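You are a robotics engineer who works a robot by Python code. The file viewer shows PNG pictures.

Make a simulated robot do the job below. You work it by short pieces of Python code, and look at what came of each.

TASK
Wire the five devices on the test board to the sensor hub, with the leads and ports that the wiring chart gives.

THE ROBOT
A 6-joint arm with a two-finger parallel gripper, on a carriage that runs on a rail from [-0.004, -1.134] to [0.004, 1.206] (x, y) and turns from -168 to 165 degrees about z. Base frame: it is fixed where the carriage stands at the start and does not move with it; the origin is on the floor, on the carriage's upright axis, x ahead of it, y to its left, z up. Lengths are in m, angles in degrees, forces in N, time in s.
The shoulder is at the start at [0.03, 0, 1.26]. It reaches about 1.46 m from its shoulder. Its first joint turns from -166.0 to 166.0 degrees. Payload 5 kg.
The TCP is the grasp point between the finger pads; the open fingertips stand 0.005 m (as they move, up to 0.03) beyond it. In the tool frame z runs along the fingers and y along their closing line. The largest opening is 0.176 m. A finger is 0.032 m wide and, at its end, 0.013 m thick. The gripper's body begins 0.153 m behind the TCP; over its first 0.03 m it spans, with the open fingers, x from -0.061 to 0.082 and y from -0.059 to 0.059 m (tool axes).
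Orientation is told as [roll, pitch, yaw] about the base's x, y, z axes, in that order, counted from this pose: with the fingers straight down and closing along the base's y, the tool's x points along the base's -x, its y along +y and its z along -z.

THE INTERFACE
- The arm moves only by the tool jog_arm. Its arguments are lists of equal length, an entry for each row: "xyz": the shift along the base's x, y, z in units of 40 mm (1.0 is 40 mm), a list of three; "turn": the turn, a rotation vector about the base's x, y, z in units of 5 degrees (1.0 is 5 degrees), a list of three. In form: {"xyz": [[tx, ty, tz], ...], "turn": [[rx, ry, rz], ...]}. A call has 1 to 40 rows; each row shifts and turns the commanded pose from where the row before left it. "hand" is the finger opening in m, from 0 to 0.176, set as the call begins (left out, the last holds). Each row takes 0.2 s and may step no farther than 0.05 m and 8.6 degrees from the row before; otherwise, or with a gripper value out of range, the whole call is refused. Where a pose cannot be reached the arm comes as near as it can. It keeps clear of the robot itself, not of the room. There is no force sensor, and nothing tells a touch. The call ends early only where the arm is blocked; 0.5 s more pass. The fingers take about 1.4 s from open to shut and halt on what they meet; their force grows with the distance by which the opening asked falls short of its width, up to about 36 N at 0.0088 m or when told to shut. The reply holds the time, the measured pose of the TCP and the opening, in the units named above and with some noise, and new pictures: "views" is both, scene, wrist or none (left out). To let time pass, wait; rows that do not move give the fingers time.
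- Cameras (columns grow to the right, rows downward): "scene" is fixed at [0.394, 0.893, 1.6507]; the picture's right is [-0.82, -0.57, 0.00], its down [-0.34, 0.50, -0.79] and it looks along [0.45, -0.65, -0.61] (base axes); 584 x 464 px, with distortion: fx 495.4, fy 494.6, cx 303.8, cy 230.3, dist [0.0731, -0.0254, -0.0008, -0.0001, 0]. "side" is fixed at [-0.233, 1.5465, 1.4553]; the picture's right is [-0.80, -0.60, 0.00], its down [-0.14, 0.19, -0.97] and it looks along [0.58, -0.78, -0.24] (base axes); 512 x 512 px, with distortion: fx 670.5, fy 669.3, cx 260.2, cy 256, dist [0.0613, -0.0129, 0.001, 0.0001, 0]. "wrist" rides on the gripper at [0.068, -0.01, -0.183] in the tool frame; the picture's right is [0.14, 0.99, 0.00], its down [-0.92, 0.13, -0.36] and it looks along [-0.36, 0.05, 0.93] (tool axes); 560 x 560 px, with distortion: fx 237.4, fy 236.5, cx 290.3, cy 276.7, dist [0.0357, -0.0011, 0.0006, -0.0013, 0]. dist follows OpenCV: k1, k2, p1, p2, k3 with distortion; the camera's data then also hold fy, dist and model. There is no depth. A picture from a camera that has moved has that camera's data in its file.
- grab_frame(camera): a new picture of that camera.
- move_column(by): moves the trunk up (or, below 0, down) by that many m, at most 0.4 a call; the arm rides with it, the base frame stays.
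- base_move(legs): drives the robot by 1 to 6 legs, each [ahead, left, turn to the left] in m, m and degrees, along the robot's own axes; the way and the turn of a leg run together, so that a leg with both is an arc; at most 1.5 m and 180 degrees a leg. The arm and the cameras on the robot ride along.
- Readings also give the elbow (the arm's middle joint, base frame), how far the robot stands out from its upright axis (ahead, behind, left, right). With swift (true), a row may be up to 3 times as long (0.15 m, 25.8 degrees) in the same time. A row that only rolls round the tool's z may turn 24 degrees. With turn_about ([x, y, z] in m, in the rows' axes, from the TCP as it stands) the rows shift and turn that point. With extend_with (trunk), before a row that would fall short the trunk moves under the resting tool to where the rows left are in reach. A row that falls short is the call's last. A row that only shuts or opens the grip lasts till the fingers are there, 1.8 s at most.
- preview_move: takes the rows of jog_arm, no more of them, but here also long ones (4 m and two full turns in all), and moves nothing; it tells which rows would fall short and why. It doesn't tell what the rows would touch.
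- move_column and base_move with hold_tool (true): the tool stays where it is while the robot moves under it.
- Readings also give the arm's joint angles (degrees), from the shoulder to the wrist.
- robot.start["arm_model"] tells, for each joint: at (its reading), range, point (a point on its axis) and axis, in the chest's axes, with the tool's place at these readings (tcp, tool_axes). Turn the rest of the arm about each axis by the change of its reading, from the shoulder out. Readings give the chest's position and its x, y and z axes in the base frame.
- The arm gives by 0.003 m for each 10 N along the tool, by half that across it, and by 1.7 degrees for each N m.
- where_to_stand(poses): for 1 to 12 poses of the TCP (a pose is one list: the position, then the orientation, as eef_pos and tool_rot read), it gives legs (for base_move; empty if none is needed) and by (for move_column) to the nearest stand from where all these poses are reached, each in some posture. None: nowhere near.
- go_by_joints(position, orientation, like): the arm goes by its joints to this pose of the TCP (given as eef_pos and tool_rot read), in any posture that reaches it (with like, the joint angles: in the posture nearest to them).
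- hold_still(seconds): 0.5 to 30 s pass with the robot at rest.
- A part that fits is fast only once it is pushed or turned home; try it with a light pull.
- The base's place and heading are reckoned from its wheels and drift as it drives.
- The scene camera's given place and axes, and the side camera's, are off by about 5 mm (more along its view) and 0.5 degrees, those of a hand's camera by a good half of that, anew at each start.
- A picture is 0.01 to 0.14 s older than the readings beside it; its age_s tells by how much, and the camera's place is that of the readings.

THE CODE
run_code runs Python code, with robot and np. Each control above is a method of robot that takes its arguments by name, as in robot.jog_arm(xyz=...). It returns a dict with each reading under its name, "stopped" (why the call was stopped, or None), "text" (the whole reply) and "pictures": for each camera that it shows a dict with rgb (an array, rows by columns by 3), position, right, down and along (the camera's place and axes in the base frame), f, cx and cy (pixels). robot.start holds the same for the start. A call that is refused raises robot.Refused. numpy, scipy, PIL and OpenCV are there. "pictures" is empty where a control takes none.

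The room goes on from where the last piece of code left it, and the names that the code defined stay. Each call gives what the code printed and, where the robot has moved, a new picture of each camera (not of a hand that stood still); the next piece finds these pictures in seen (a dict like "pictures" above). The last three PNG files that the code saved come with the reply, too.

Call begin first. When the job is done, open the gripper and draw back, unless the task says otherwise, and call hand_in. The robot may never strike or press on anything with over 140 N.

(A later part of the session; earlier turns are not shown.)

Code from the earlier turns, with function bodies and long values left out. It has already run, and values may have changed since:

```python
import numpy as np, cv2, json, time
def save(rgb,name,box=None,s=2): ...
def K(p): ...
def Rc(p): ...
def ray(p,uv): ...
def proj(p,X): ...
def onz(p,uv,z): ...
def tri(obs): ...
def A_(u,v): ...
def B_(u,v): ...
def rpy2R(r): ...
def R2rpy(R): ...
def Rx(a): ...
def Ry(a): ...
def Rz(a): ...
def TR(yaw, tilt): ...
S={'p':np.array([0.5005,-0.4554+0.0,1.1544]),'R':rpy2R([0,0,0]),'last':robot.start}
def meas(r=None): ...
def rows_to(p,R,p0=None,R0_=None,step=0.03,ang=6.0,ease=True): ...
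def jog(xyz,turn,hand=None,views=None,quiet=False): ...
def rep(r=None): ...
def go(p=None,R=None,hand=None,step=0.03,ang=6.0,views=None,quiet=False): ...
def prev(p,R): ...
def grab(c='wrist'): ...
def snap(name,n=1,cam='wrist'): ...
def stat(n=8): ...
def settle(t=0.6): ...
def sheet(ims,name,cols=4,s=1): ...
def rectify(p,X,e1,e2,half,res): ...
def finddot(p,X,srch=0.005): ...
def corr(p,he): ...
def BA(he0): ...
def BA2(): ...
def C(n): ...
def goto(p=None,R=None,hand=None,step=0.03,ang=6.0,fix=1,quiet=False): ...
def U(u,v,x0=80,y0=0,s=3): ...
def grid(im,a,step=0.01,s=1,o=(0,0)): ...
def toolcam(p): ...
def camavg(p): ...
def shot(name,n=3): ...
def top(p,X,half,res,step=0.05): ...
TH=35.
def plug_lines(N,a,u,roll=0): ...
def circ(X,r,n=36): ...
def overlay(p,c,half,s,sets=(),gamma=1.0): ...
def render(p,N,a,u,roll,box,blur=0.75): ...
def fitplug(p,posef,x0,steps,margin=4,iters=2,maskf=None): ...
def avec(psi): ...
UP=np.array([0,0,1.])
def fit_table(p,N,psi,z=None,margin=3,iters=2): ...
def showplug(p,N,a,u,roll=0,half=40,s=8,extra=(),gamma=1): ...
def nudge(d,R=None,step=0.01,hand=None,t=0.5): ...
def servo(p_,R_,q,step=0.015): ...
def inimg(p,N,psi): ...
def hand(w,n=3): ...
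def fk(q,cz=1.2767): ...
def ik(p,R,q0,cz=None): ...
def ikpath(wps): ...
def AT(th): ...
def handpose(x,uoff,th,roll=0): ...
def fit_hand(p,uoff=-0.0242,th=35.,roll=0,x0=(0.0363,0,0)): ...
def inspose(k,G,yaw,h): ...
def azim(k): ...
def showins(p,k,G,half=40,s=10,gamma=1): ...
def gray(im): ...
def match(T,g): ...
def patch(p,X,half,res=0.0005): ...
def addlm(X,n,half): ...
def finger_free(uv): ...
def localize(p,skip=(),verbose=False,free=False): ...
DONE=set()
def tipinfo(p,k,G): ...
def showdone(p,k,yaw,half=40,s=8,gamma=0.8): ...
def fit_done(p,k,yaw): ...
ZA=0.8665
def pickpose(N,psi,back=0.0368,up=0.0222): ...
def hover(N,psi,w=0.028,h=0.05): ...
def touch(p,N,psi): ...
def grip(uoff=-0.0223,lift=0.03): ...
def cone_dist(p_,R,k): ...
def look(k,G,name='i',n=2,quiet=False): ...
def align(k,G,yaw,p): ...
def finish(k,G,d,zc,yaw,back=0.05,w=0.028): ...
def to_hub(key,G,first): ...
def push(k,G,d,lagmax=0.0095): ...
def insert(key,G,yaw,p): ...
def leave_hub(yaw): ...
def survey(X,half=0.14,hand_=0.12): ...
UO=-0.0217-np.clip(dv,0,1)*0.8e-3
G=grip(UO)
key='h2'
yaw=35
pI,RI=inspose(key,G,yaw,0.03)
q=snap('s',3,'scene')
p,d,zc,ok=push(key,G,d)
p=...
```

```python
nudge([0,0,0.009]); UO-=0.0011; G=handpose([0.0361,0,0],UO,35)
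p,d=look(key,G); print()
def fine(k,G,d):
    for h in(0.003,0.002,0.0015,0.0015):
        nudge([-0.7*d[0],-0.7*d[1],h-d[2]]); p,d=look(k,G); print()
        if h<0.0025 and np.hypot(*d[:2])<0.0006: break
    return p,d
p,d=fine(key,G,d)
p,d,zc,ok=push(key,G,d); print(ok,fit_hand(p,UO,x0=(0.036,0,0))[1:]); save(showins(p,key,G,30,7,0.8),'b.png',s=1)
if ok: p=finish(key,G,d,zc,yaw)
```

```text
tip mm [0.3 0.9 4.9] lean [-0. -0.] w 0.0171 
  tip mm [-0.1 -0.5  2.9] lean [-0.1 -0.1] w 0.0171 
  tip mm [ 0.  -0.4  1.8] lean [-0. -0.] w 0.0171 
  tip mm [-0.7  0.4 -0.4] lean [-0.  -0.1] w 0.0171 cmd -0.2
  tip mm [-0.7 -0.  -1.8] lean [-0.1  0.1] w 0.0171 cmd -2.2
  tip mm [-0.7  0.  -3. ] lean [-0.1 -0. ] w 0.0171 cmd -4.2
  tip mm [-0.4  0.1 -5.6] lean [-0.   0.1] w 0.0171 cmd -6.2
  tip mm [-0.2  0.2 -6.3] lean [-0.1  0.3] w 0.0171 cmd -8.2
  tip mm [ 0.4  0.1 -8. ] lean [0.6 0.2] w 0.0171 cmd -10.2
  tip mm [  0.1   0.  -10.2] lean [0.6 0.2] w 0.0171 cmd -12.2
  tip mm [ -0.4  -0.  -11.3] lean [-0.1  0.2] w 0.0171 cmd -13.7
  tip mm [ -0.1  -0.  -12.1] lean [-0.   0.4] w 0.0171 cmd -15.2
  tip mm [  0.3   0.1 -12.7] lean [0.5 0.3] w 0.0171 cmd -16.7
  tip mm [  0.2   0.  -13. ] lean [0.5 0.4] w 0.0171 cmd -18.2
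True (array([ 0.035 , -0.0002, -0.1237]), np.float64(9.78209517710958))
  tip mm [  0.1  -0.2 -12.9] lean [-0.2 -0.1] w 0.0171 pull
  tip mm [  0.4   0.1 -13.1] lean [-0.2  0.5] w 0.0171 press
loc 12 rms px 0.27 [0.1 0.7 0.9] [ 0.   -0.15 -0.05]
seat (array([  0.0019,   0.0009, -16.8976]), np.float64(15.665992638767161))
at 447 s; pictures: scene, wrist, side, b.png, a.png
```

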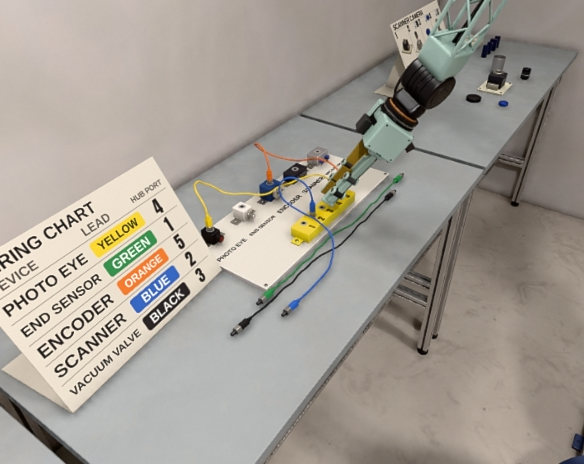

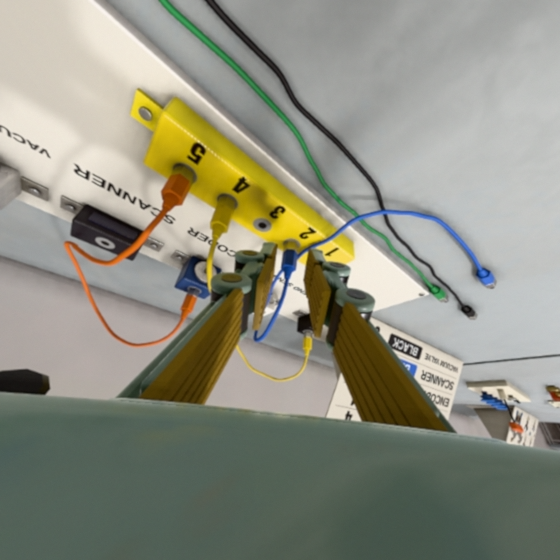

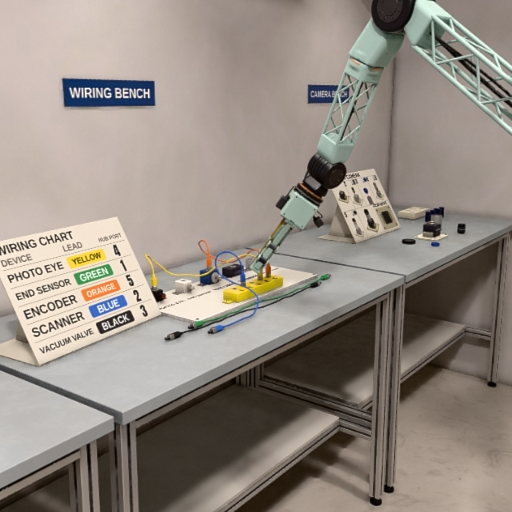

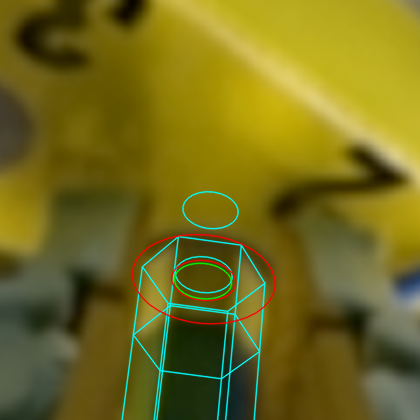

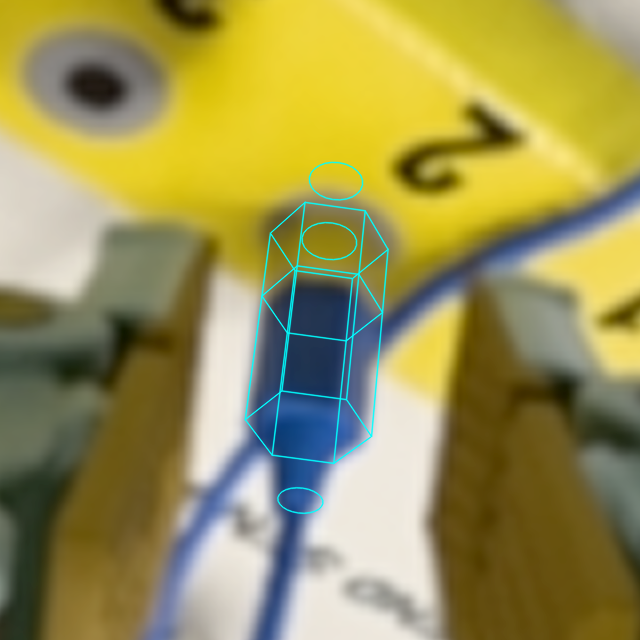

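```python
go(S['p']+[-0.03,-0.01,0.08],step=0.02,quiet=True)
go([0.87,0.02,1.09],TR(1.3,-35),quiet=True); go([0.87,0.02,1.12],TR(1.3,0),quiet=True)
p=survey([0.85,0.27],0.16)
```

```text
t 456.8 pos [0.8831 0.2659 1.0405] err mm [-1.9 -4.1  0.5] rot err [ 0.1 -0.2  0.1] w 0.1196 q [-17.3, 48.5, 0.0, 84.2, 0.1, 47.0, 17.1]
at 457 s; pictures: scene, wrist, side, a.png
```

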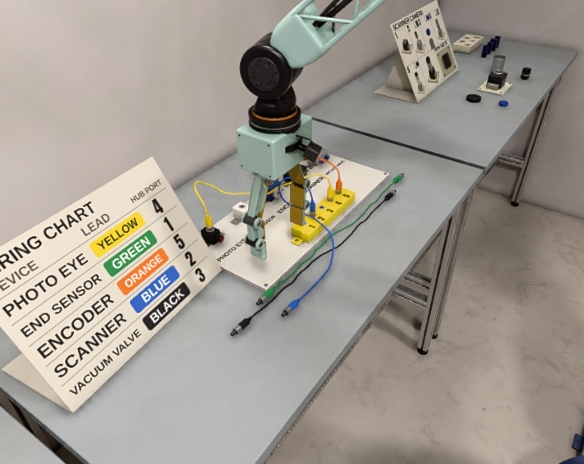

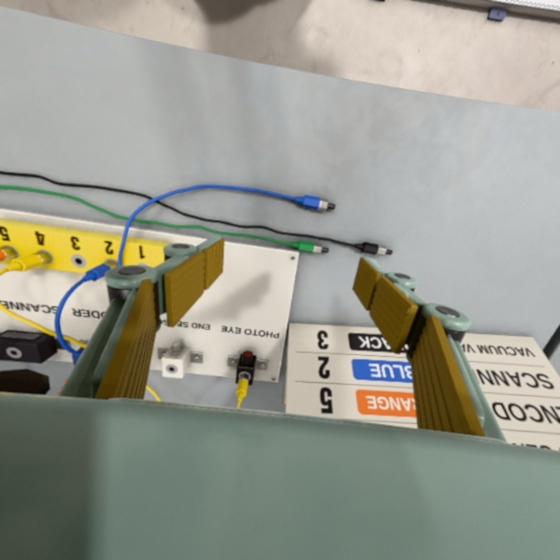

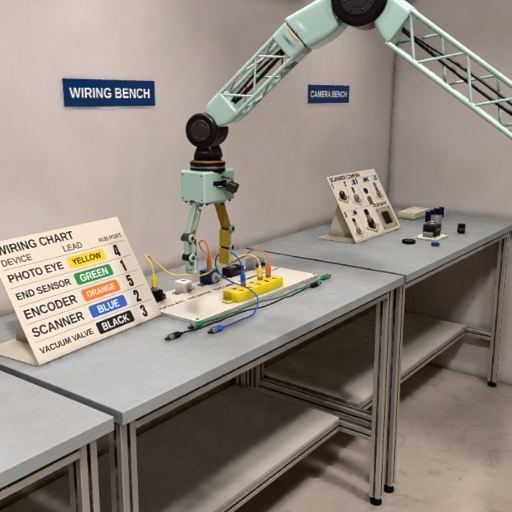

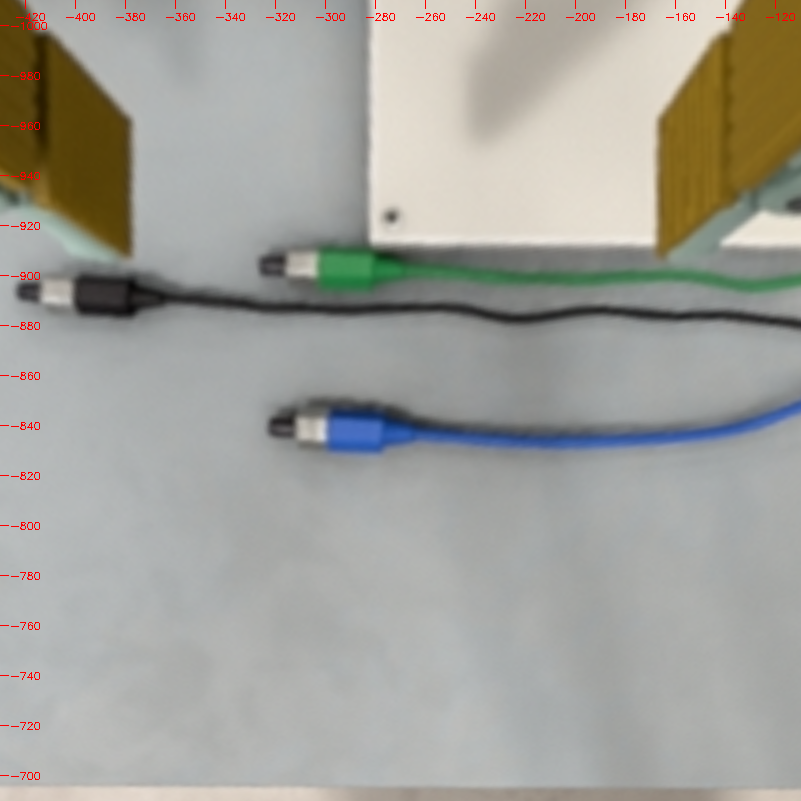

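```python
def pickpose(N,psi,back=0.0376,up=0.0222):
    return np.array([N[0],N[1],ZA])-back*avec(psi)+[0,0,up],TR(psi+180,90-TH)
def touch(p,N,psi):
    pp,RR=pickpose(N,psi); servo(pp+[0,0,0.006],RR,p,step=0.008)
    p=shot('p2',2); N,psi,e=fit_table(p,N,psi,iters=1); pp,RR=pickpose(N,psi); servo(pp+[0,0,0.003],RR,p)
    log=[]
    for i in range(7):
        p=shot('p2',2); Nn,ps,e=fit_table(p,N,psi,iters=1); uv=inimg(p,Nn,ps); log.append((S['p'][2]-pp[2],p['tp'][2]-pp[2],uv[1]))
        print('  cmd %.1f'%(log[-1][0]*1e3),'est',((p['tp']-pp)*1e3).round(1),uv.round(2))
        if i>=2 and log[-1][1]<0.0025 and log[-1][1]-log[-1][0]>0.0005 and abs(log[-1][2]-log[-2][2])<0.25: break
        if i<6: nudge([0,0,-0.0012])
    nudge([0,0,0.0010]); p=shot('g0',2); Nn,ps,e=fit_table(p,N,psi,iters=1); uv=inimg(p,Nn,ps)
    print('  back','est',((p['tp']-pp)*1e3).round(1),uv.round(2)); return p,Nn,ps,uv[1]-log[-1][2]
N,psi,e=fit_table(p,[0.839,0.311],85); print(N,psi,e)
pp,RR=pickpose(N,psi); ikpath([(pp+[0,0,0.14],RR),(pp,RR)])
go(pp+[0,0,0.14],RR,hand=0.028,quiet=True)
p,N,psi=hover(N,psi)
```

```text
[0.8389 0.3103 0.8665] 86.89344000397 6.683656238903184
[0.837 0.273 1.029] [ -0.  52.   0. 101.  75.  58.  32.] min|q5| 49.4 cost 3.6e-23
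[0.837 0.273 0.889] [-0. 63.  0. 98. 80. 56. 22.] min|q5| 56.1 cost 6.0e-17
t 464.0 pos [0.8361 0.276  0.9386] err mm [-0.8  3.3 -0.1] rot err [ 0.41  0.09 -0.13] w 0.0277 q [-0.1, 59.6, 0.0, 99.8, 79.1, 56.8, 25.1]
fit [0.839  0.3109 0.8665] 87.0 6.9
fit [0.8382 0.3115 0.8665] 87.3 6.7 off [-0.1 -1.1 21.1]
at 465 s; pictures: scene, wrist, side, a.png
```

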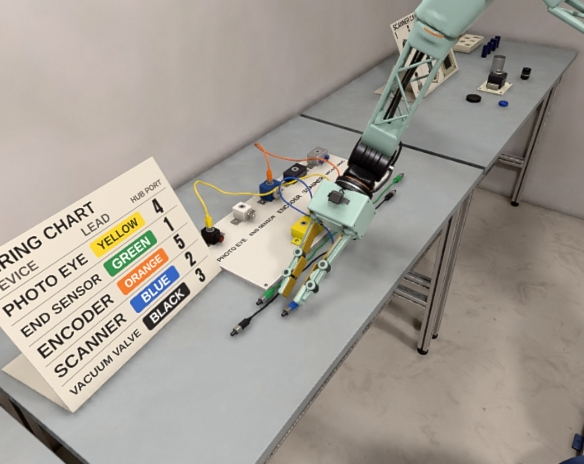

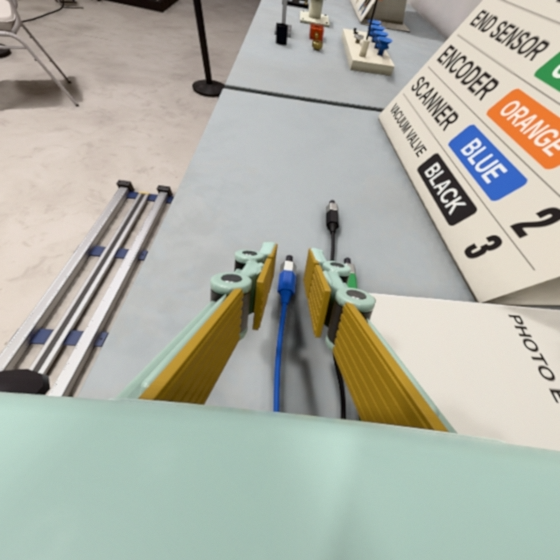

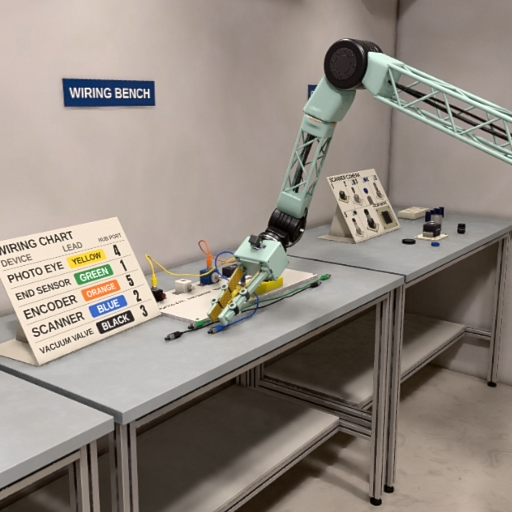

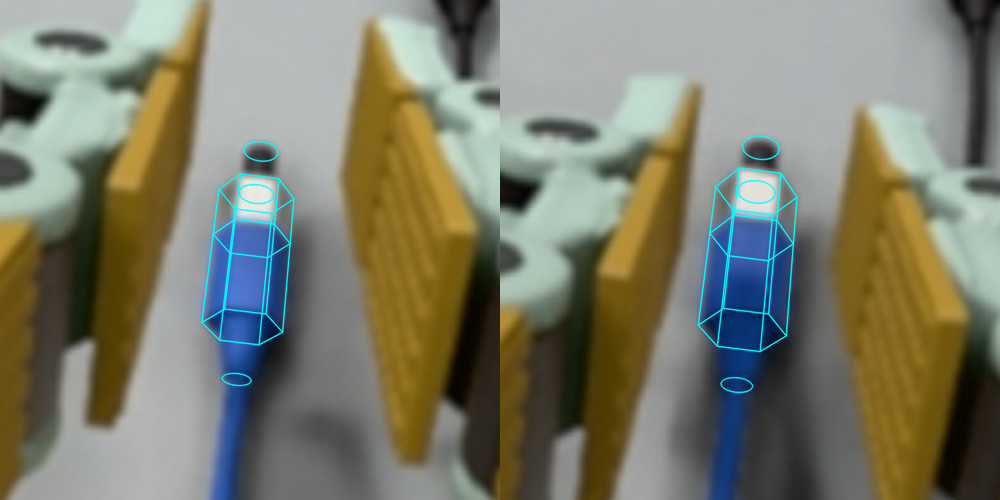

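```python
p,N,psi,dv=touch(p,N,psi); print(dv); UO=-0.0217-np.clip(dv,0,1)*1.6e-3; G=grip(UO)
```

```text
cmd 3.0 est [-0.  -0.2  4.3] [289.59 268.38]
  cmd 1.8 est [0.4 1.2 1.7] [289.77 267.89]
  cmd 0.6 est [-0.4  0.2  2. ] [289.92 267.28]
  cmd -0.6 est [0.3 0.6 0.9] [290.54 267.85]
  cmd -1.8 est [0.5 1.  1.7] [290.39 267.8 ]
  back est [0.8 1.2 1.8] [290.05 267.78]
-0.01649253042143073
w 0.02 0.0171
w 0.0171 [ 0.0347 -0.0002 -0.1939] 7.0 [ 0.0347 -0.0001 -0.3367] 8.3
at 478 s; pictures: scene, wrist, side, b.png
```

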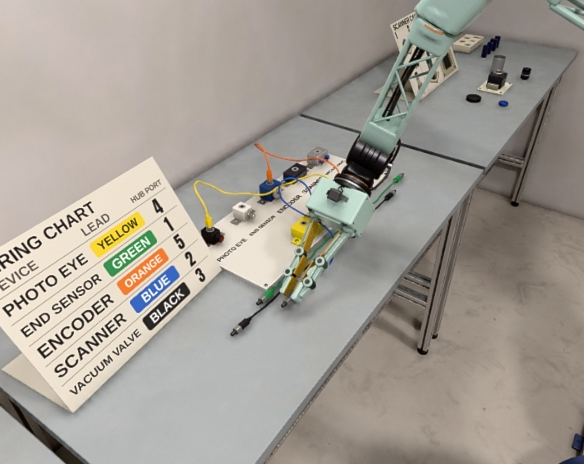

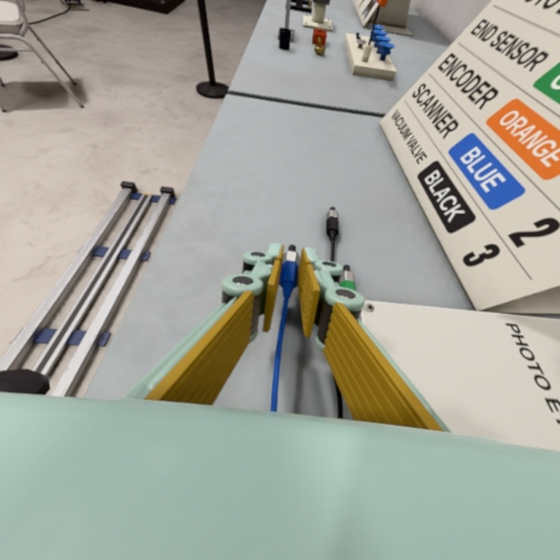

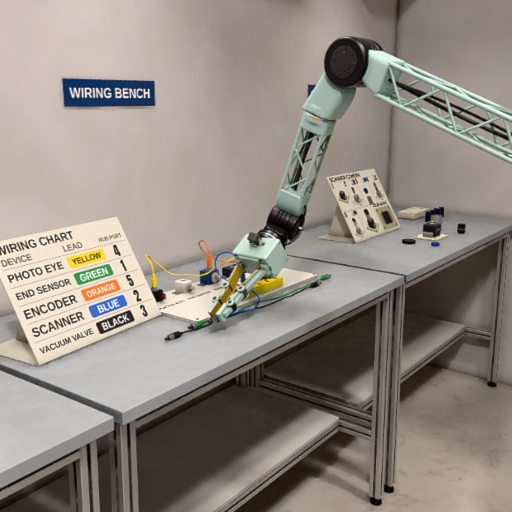

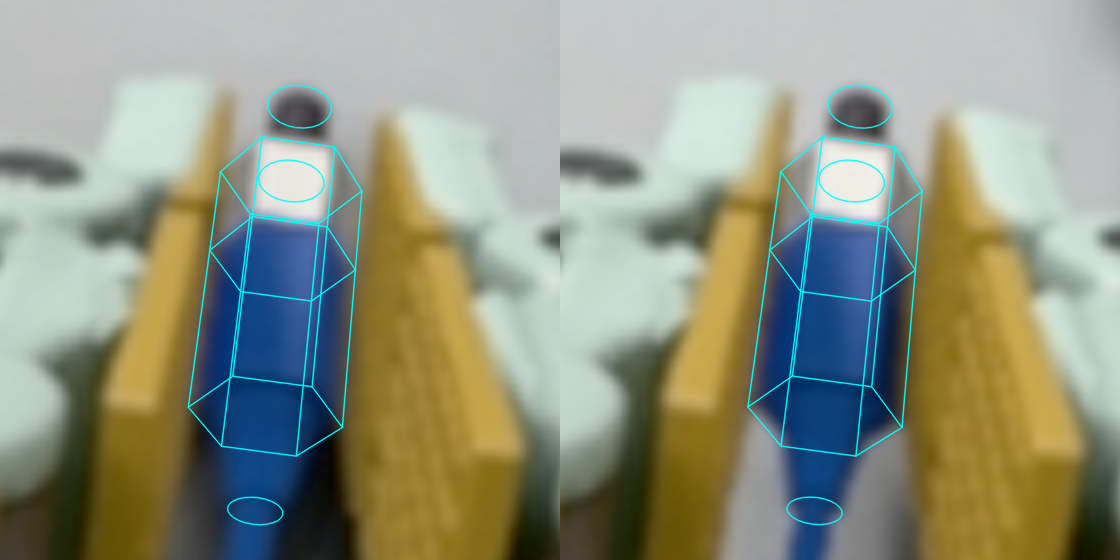

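```python
key='scan'; yaw=-25; pI,RI=inspose(key,G,yaw,0.03)
W=[([0.85,0.24,1.06],TR(-88,50)),([0.96,0.17,1.22],TR(-40,0)),([1.08,-0.02,1.20],TR(-25,-30)),([1.10,-0.13,1.08],RI)]
ikpath(W+[(pI,RI)]); print([round(cone_dist(*w,'h2'),3) for w in W+[(pI,RI)]])
for w in W[:3]: go(*w,step=0.02,ang=5,quiet=True)
settle(1); rep()
```

```text
[0.85 0.24 1.06] [ 1. 50.  0. 96. 63. 59. 40.] min|q5| 56.6 cost 5.4e-16
[0.96 0.17 1.22] [-10.  45.   0.  67.   0.  68.  50.] min|q5| 59.1 cost 1.7e-24
[ 1.08 -0.02  1.2 ] [ -3.  43.   0.  79. -25.  33.  47.] min|q5| 33.3 cost 9.8e-26
[ 1.1  -0.13  1.08] [  3.  50.   0.  84. -43.  18.  60.] min|q5| 18.1 cost 5.5e-26
[ 1.111 -0.128  0.977] [  3.  57.   0.  82. -59.  15.  76.] min|q5| 14.5 cost 2.6e-17
[np.float64(0.247), np.float64(0.3), np.float64(0.302), np.float64(0.271), np.float64(0.239)]
t 488.5 pos [ 1.0781 -0.0178  1.2008] err mm [-1.9  2.2  0.8] rot err [ 0.19 -0.2   0.05] w 0.0171 q [-3.3, 43.2, 0.0, 79.3, -25.7, 33.0, 47.0]
at 488 s; pictures: scene, wrist, side
```

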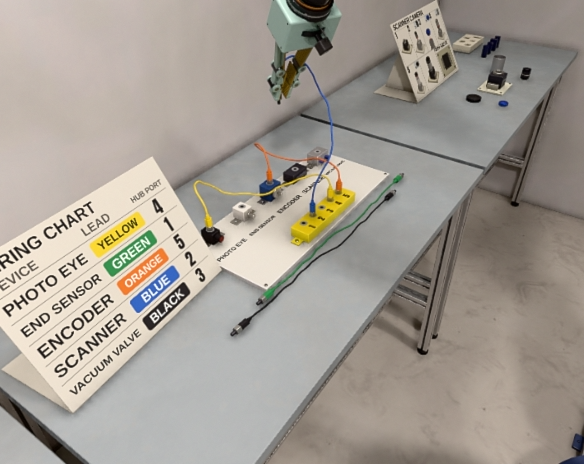

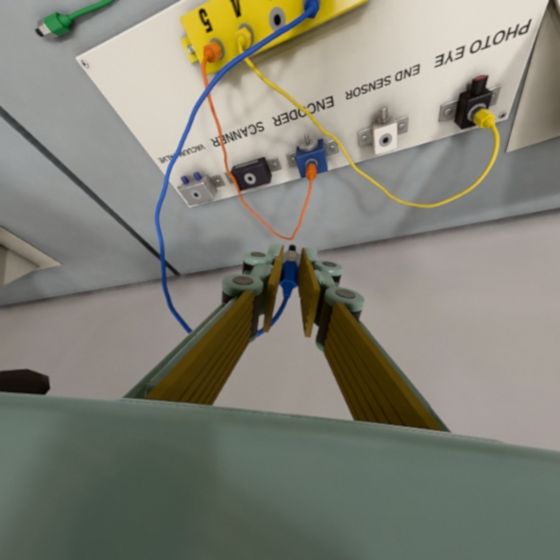

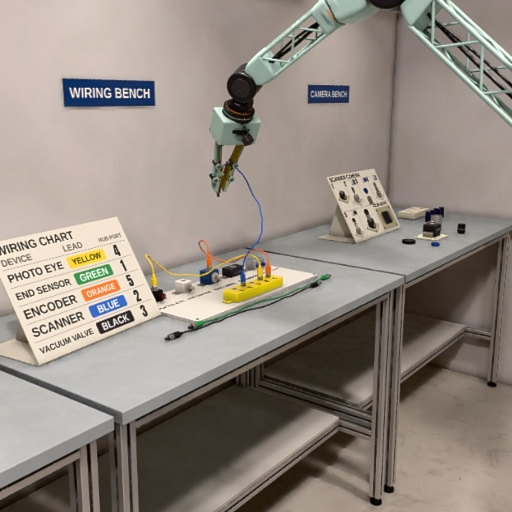

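```python
go([1.12,-0.07,1.09],TR(-10,-35),step=0.015,quiet=True); go(pI+[0,0.02,0.02],RI,step=0.012,quiet=True); go(pI+[0,0,0.005],RI,step=0.012,quiet=True); settle(1); rep()
p,d=look(key,G,n=3); print(fit_hand(p,UO,x0=(0.035,0,0))[1:]); save(showins(p,key,G,70,5,0.8),'a.png',s=1)
q=snap('s',3,'scene'); save(q['rgb'],'b.png',(240,100,400,240),5)
```

```text
t 496.8 pos [ 1.1118 -0.125   0.9823] err mm [ 0.4  3.3 -0.1] rot err [-0.15  0.07 -0.11] w 0.0171 q [2.8, 56.6, 0.0, 82.4, -57.6, 15.1, 75.3]
  tip mm [ 0.2  3.3 34.7] lean [-0.2 -0.1] w 0.0171 (array([ 0.0351, -0.0001, -1.1718]), np.float64(7.3711722839009886))
at 497 s; pictures: scene, wrist, side, a.png, b.png
```

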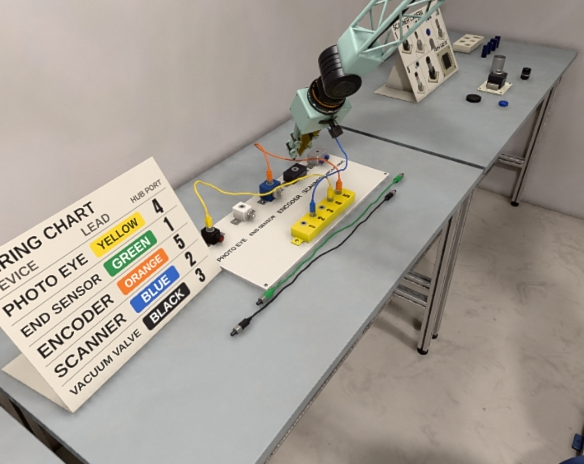

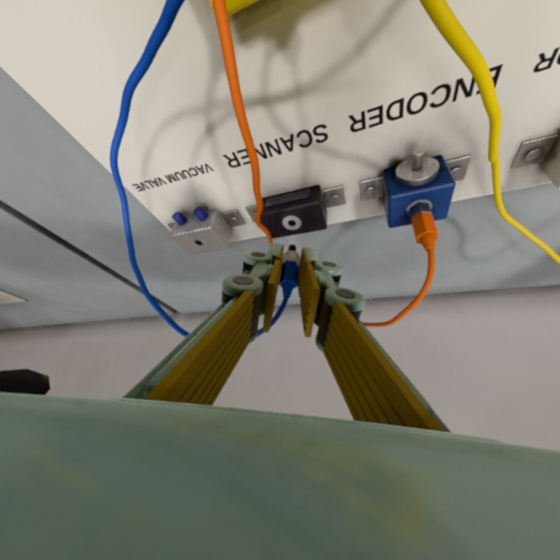

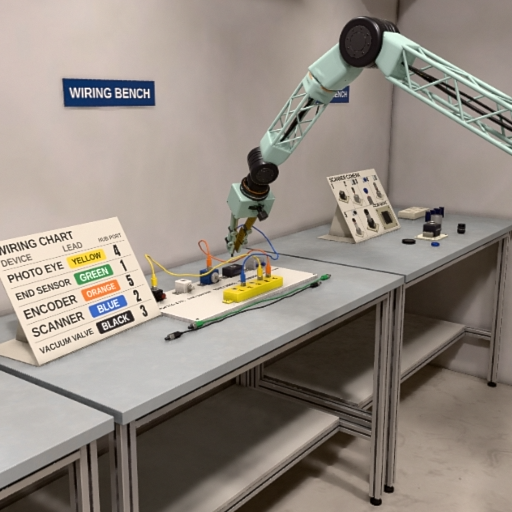

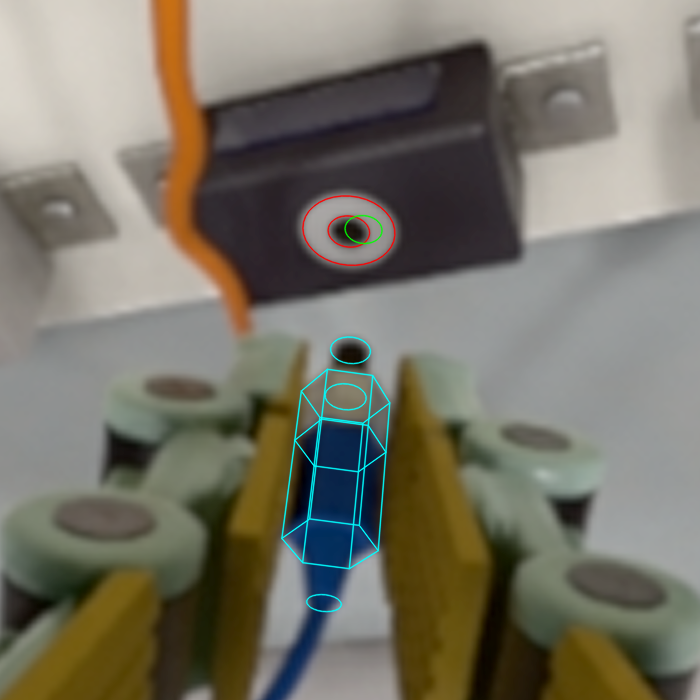

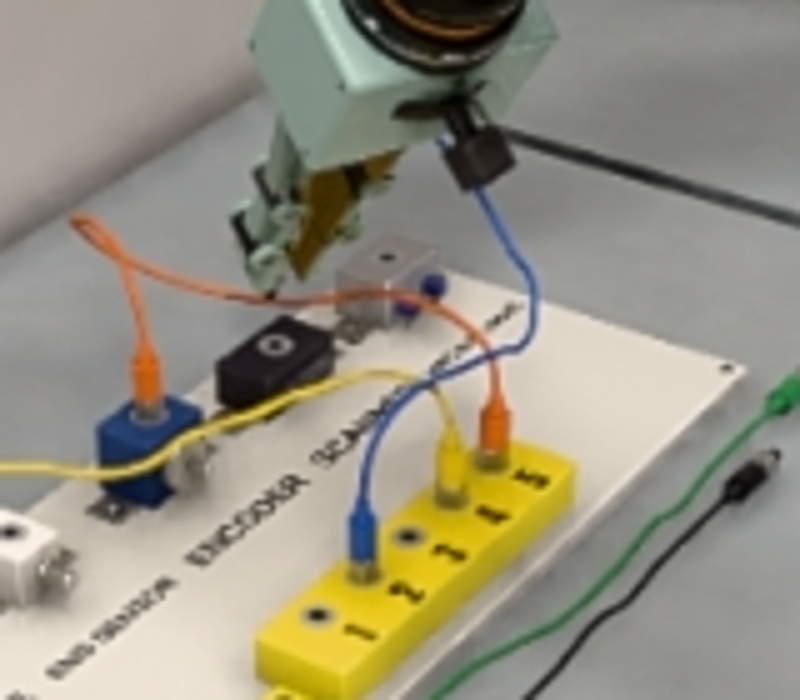

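```python
def insert(key,G,yaw,p):
    p,d=align(key,G,yaw,p); p,d=fine(key,G,d); im0=showins(p,key,G,30,7,0.8)
    p,d,zc,ok=push(key,G,d); print(ok,fit_hand(p,UO,x0=(0.0355,0,0))[1:]); sheet([im0,showins(p,key,G,30,7,0.8)],'b.png',2)
    if ok: p=finish(key,G,d,zc,yaw)
    return p,d,zc,ok
def fine(k,G,d):
    for h in(0.002,0.0015,0.0015,0.0015):
        nudge([-0.7*d[0],-0.7*d[1],h-d[2]]); p,d=look(k,G); print()
        if np.hypot(*d[:2])<0.0006: break
    return p,d
G=handpose([0.035,0,0],UO,35)
p,d,zc,ok=insert(key,G,yaw,p)
```

```text
tip mm [1.5 0.3 9.4] lean [0.2 0.2] w 0.0171 
  tip mm [0.  0.5 5.5] lean [0.3 0.2] w 0.0171 
  tip mm [-0.4  0.4  2.9] lean [0.2 0.2] w 0.0171 
  tip mm [-0.7 -1.   1.9] lean [0.3 0.2] w 0.0171 
  tip mm [ 0.1 -0.4  1.8] lean [0.3 0.2] w 0.0171 
  tip mm [ 0.1 -0.4  0.4] lean [0.2 0.2] w 0.0171 cmd -0.2
  tip mm [-0.2 -0.1 -1.5] lean [0.2 0.2] w 0.0171 cmd -2.2
  tip mm [-0.2 -0.1 -2.4] lean [0.3 0.2] w 0.0171 cmd -4.2
  tip mm [-0.2 -0.1 -4.7] lean [0.3 0.1] w 0.0171 cmd -6.2
  tip mm [-0.2 -0.1 -5.4] lean [0.3 0.1] w 0.0171 cmd -8.2
  tip mm [-0.2 -0.1 -6.3] lean [ 0.4 -0. ] w 0.0171 cmd -10.2
  tip mm [-0.1 -0.1 -7.1] lean [0.4 0.1] w 0.0171 cmd -12.2
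  tip mm [ -0.2  -0.1 -10.5] lean [ 0.3 -0. ] w 0.0171 cmd -13.7
  tip mm [ -0.1  -0.1 -11. ] lean [ 0.4 -0.1] w 0.0171 cmd -15.2
  tip mm [ -0.   -0.1 -11.1] lean [ 0.5 -0. ] w 0.0171 cmd -16.7
True (array([ 0.0353,  0.0011, -3.4917]), np.float64(7.447058472941978))
  tip mm [ -0.2   0.  -11. ] lean [0.1 0.2] w 0.0171 pull
  tip mm [ -0.   -0.  -11.1] lean [0.5 0. ] w 0.0171 press
loc 11 rms px 0.07 [ 0.   1.2 -0.1] [0.02 0.01 0.01]
seat (array([ 0.0011,  0.0007, -4.4474]), np.float64(11.816221484692676))
at 521 s; pictures: scene, wrist, side, b.png, a.png
```

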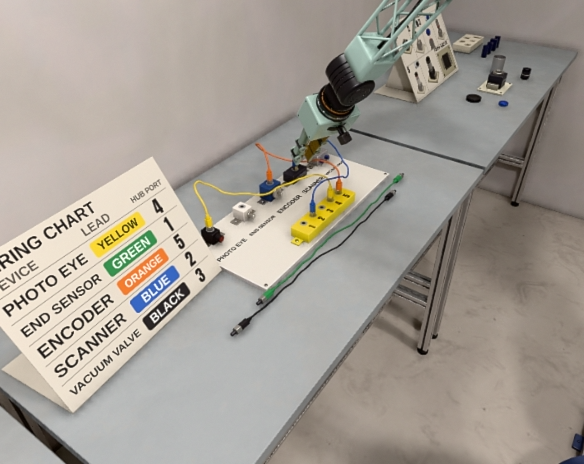

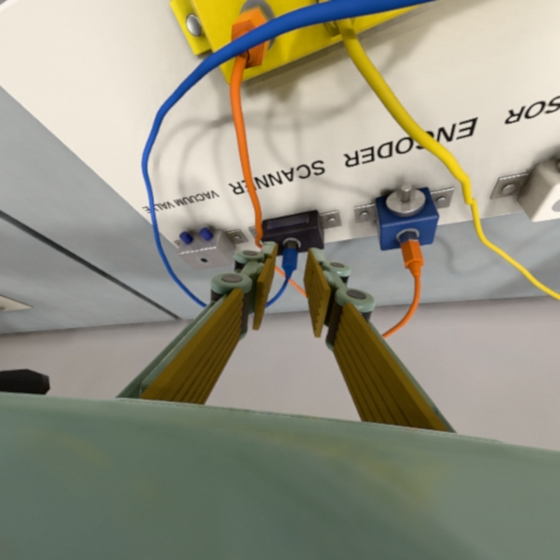

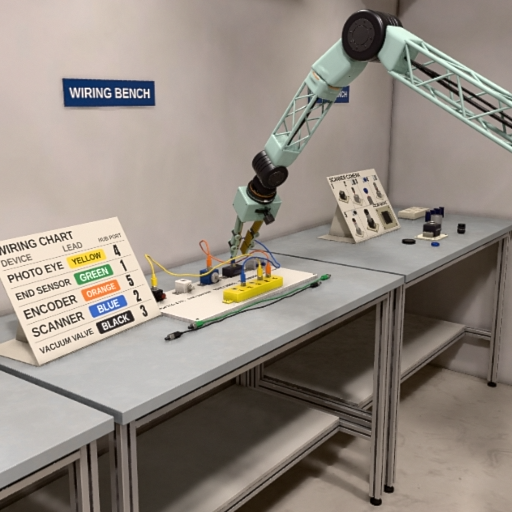

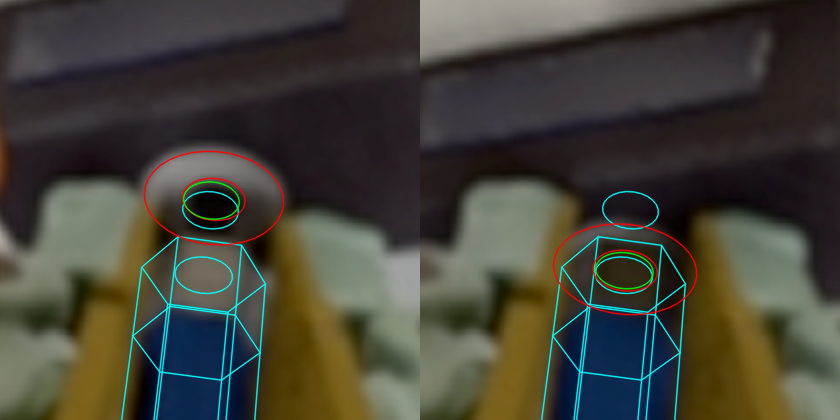

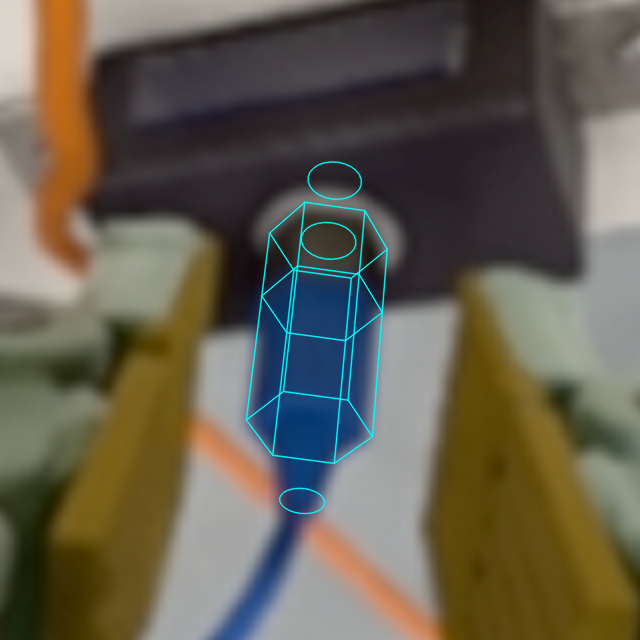

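```python
go(S['p']-0.07*S['R'][:,2]+[0,0,0.03],step=0.015,quiet=True); go(S['p']+[0,0,0.05],quiet=True)
go([1.06,-0.13,1.13],TR(-10,0),hand=0.15,quiet=True); settle(); p=localize(shot('v1',2),skip=DONE,verbose=True); rep(); S['p'],S['R']=p['tp'].copy(),p['tR'].copy()
save(p['rgb'],'b.png',(30,30,530,400),2)
q=snap('s',3,'scene'); save(q['rgb'],'c.png',(220,110,420,270),5)
p=survey([0.88,-0.25],0.12)
```

```text
loc 21 rms px 0.16 [0.6 1.1 0.2] [-0.04 -0.02 -0.04]
t 527.4 pos [ 1.0599 -0.1309  1.1305] err mm [-0.1 -0.9  0.5] rot err [0.03 0.2  0.1 ] w 0.1501 q [7.2, 58.5, 0.0, 49.1, 0.0, 72.6, 2.8]
t 530.6 pos [ 0.9147 -0.2511  1.0417] err mm [-0.3 -1.1  1.7] rot err [-0.2 -0.1 -0.3] w 0.1201 q [15.8, 50.3, 0.0, 79.7, -0.2, 49.8, -15.3]
at 531 s; pictures: scene, wrist, side, b.png, c.png, a.png
```

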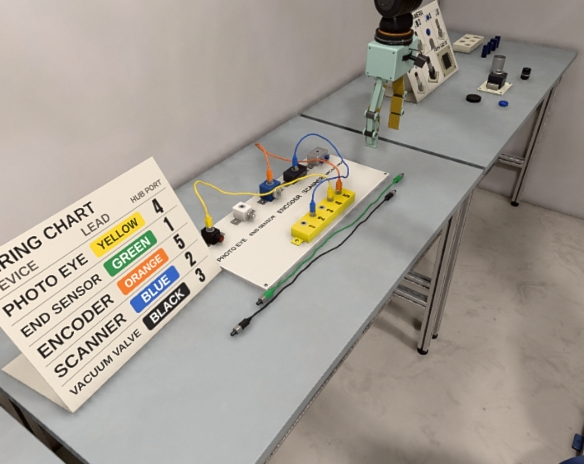

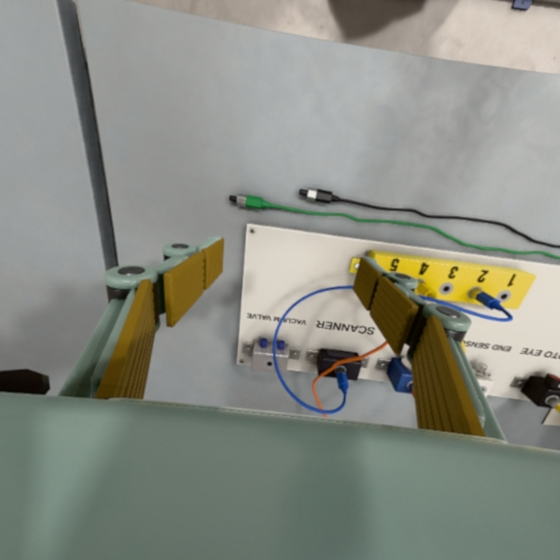

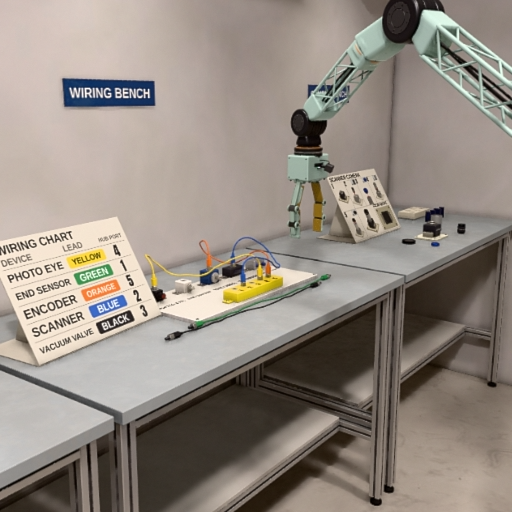

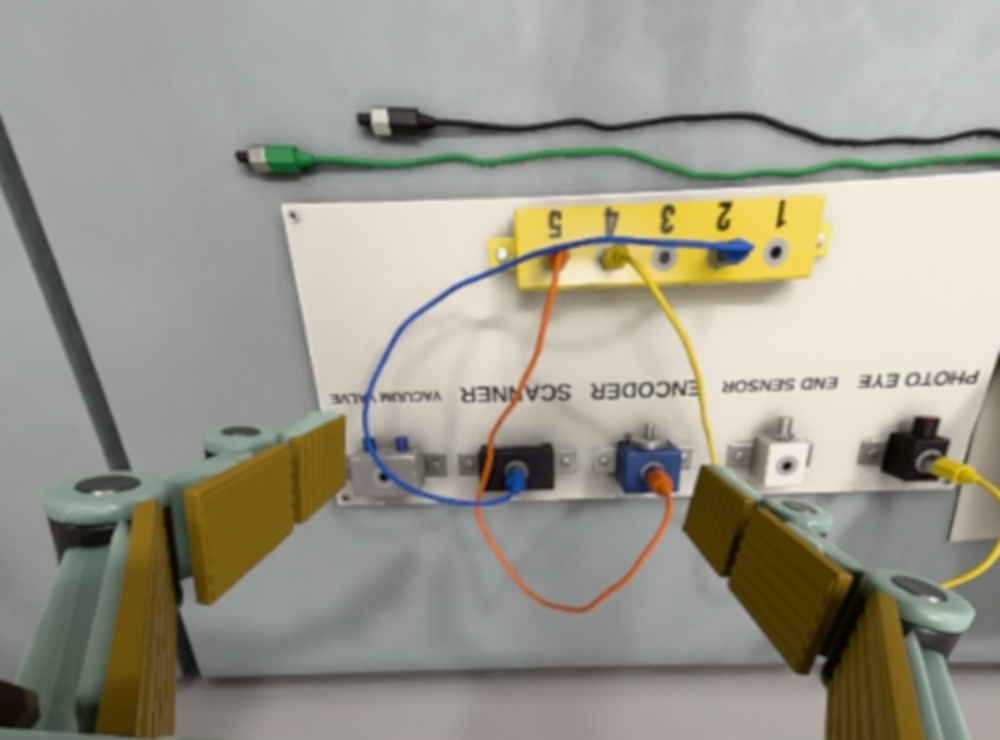

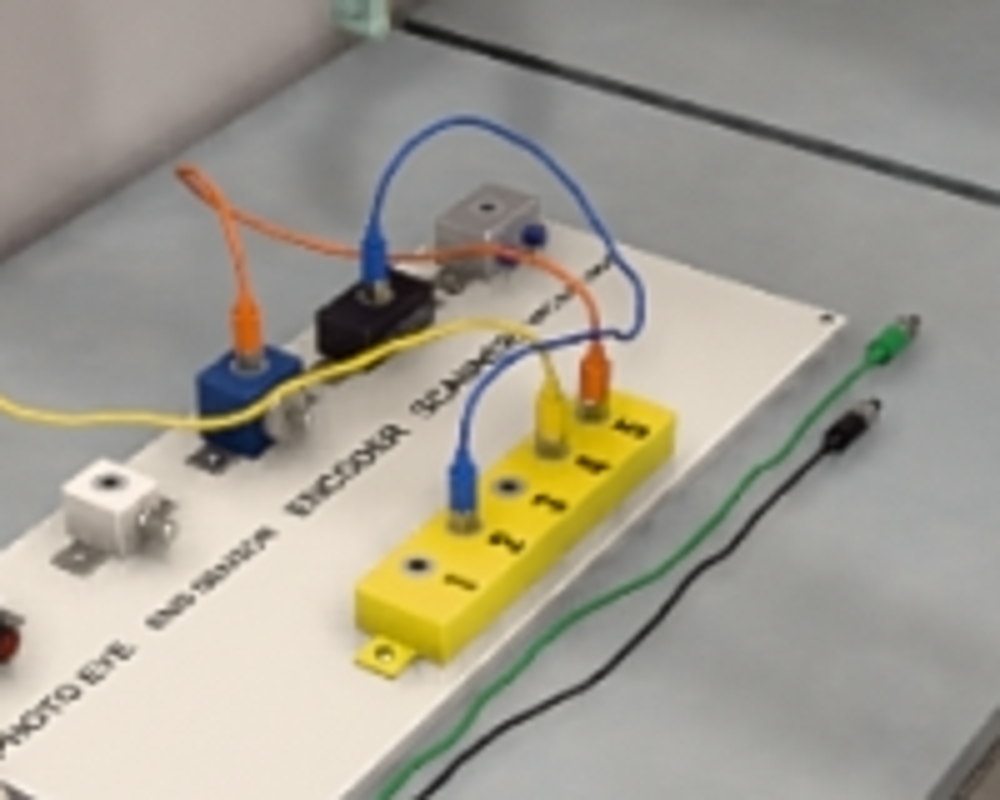

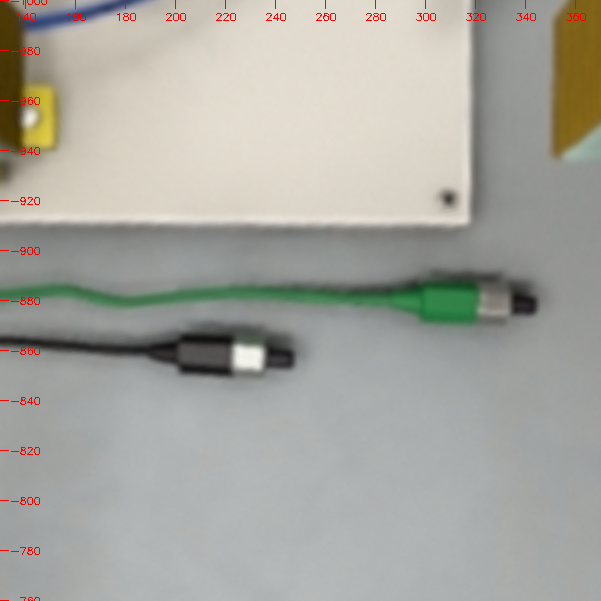

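```python
N,psi,e=fit_table(p,[0.8575,-0.2355],-93); print(N,psi,e)
pp,RR=pickpose(N,psi); ikpath([(pp+[0,0,0.14],RR),(pp,RR)])
go([0.86,-0.22,1.06],TR(10,0),hand=0.0235,quiet=True)
go(pp+[0,0,0.14],RR,quiet=True)
p,N,psi=hover(N,psi,w=0.0235)
```

```text
[ 0.857  -0.2357  0.8665] -93.6800929204187 6.305468586254294
[ 0.859 -0.198  1.029] [ -5.  56.   0.  92. -63.  65. -36.] min|q5| 52.6 cost 8.8e-25
[ 0.859 -0.198  0.889] [ -5.  66.   0.  89. -66.  62. -28.] min|q5| 62.1 cost 6.1e-17
t 538.7 pos [ 0.8585 -0.1989  0.9387] err mm [-0.9 -0.7 -0. ] rot err [-0.09  0.12 -0.18] w 0.0236 q [-5.0, 62.1, 0.0, 90.6, -65.1, 63.2, -30.6]
fit [ 0.8566 -0.2352  0.8665] -93.9 5.9
fit [ 0.858  -0.2353  0.8665] -93.6 4.3 off [ 2.   0.4 20.6]
at 540 s; pictures: scene, wrist, side, a.png
```

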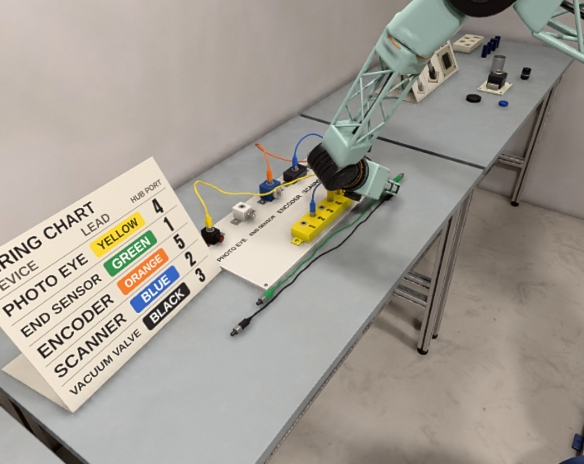

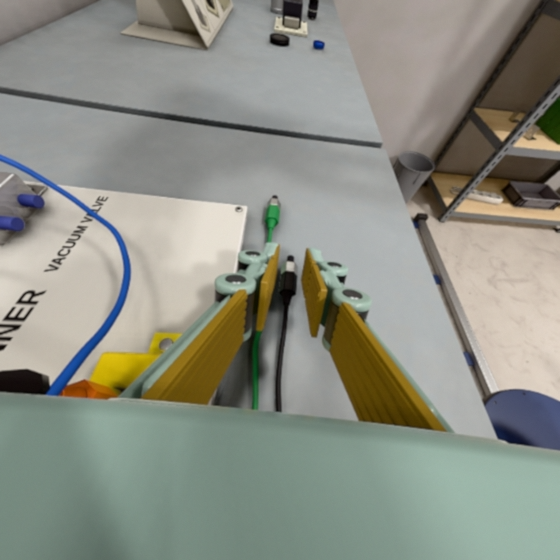

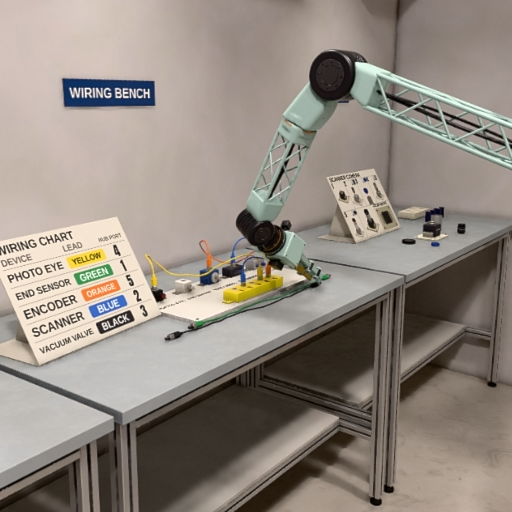

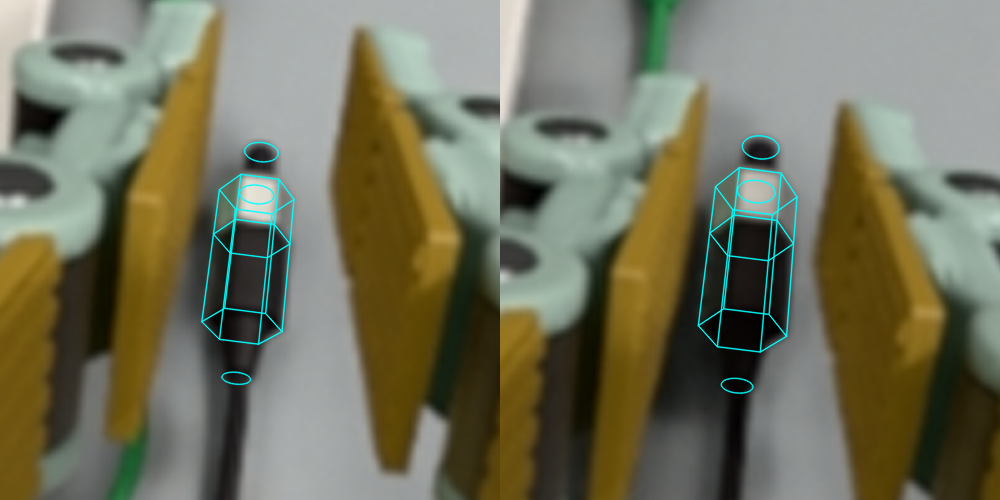

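```python
def touch(p,N,psi,side=(0,0,0)):
    side=np.array(side,float)
    pp,RR=pickpose(N,psi); servo(pp+side+[0,0,0.012],RR,p,step=0.008)
    for h in(0.006,0.003):
        p=shot('p2',2); N,psi,e=fit_table(p,N,psi,iters=1); pp,RR=pickpose(N,psi); print('  off',((p['tp']-pp)*1e3).round(1)); servo(pp+side+[0,0,h],RR,p)
    log=[]
    for i in range(7):
        p=shot('p2',2); Nn,ps,e=fit_table(p,N,psi,iters=1); uv=inimg(p,Nn,ps); log.append((S['p'][2]-pp[2],p['tp'][2]-pp[2],uv[1]))
        print('  cmd %.1f'%(log[-1][0]*1e3),'est',((p['tp']-pp)*1e3).round(1),uv.round(2))
        if i>=2 and log[-1][1]<0.0025 and log[-1][1]-log[-1][0]>0.0005 and abs(log[-1][2]-log[-2][2])<0.25: break
        if i<6: nudge(np.array([0,0,-0.0012])-(side if i==0 else 0))
    nudge([0,0,0.0010]); p=shot('g0',2); Nn,ps,e=fit_table(p,N,psi,iters=1); uv=inimg(p,Nn,ps)
    print('  back','est',((p['tp']-pp)*1e3).round(1),uv.round(2)); return p,Nn,ps,uv[1]-log[-1][2]
p,N,psi,dv=touch(p,N,psi,side=(-0.0017,0,0)); print(dv); save(showplug(p,N,avec(psi),UP,half=60,s=6,gamma=0.7),'a.png',s=1)
```

```text
off [-1.6 -2.  11.7]
  off [-1.9  0.8  7. ]
  cmd 3.0 est [-2.1  1.5  0.9] [288.11 266.74]
  cmd 1.8 est [-0.2  0.5  1.5] [289.14 266.71]
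  cmd 0.6 est [-0.6  0.6  1.3] [288.92 266.71]
  back est [-0.5  0.3  1.5] [289.08 266.95]
0.2424211686627018
at 546 s; pictures: scene, wrist, side, a.png
```

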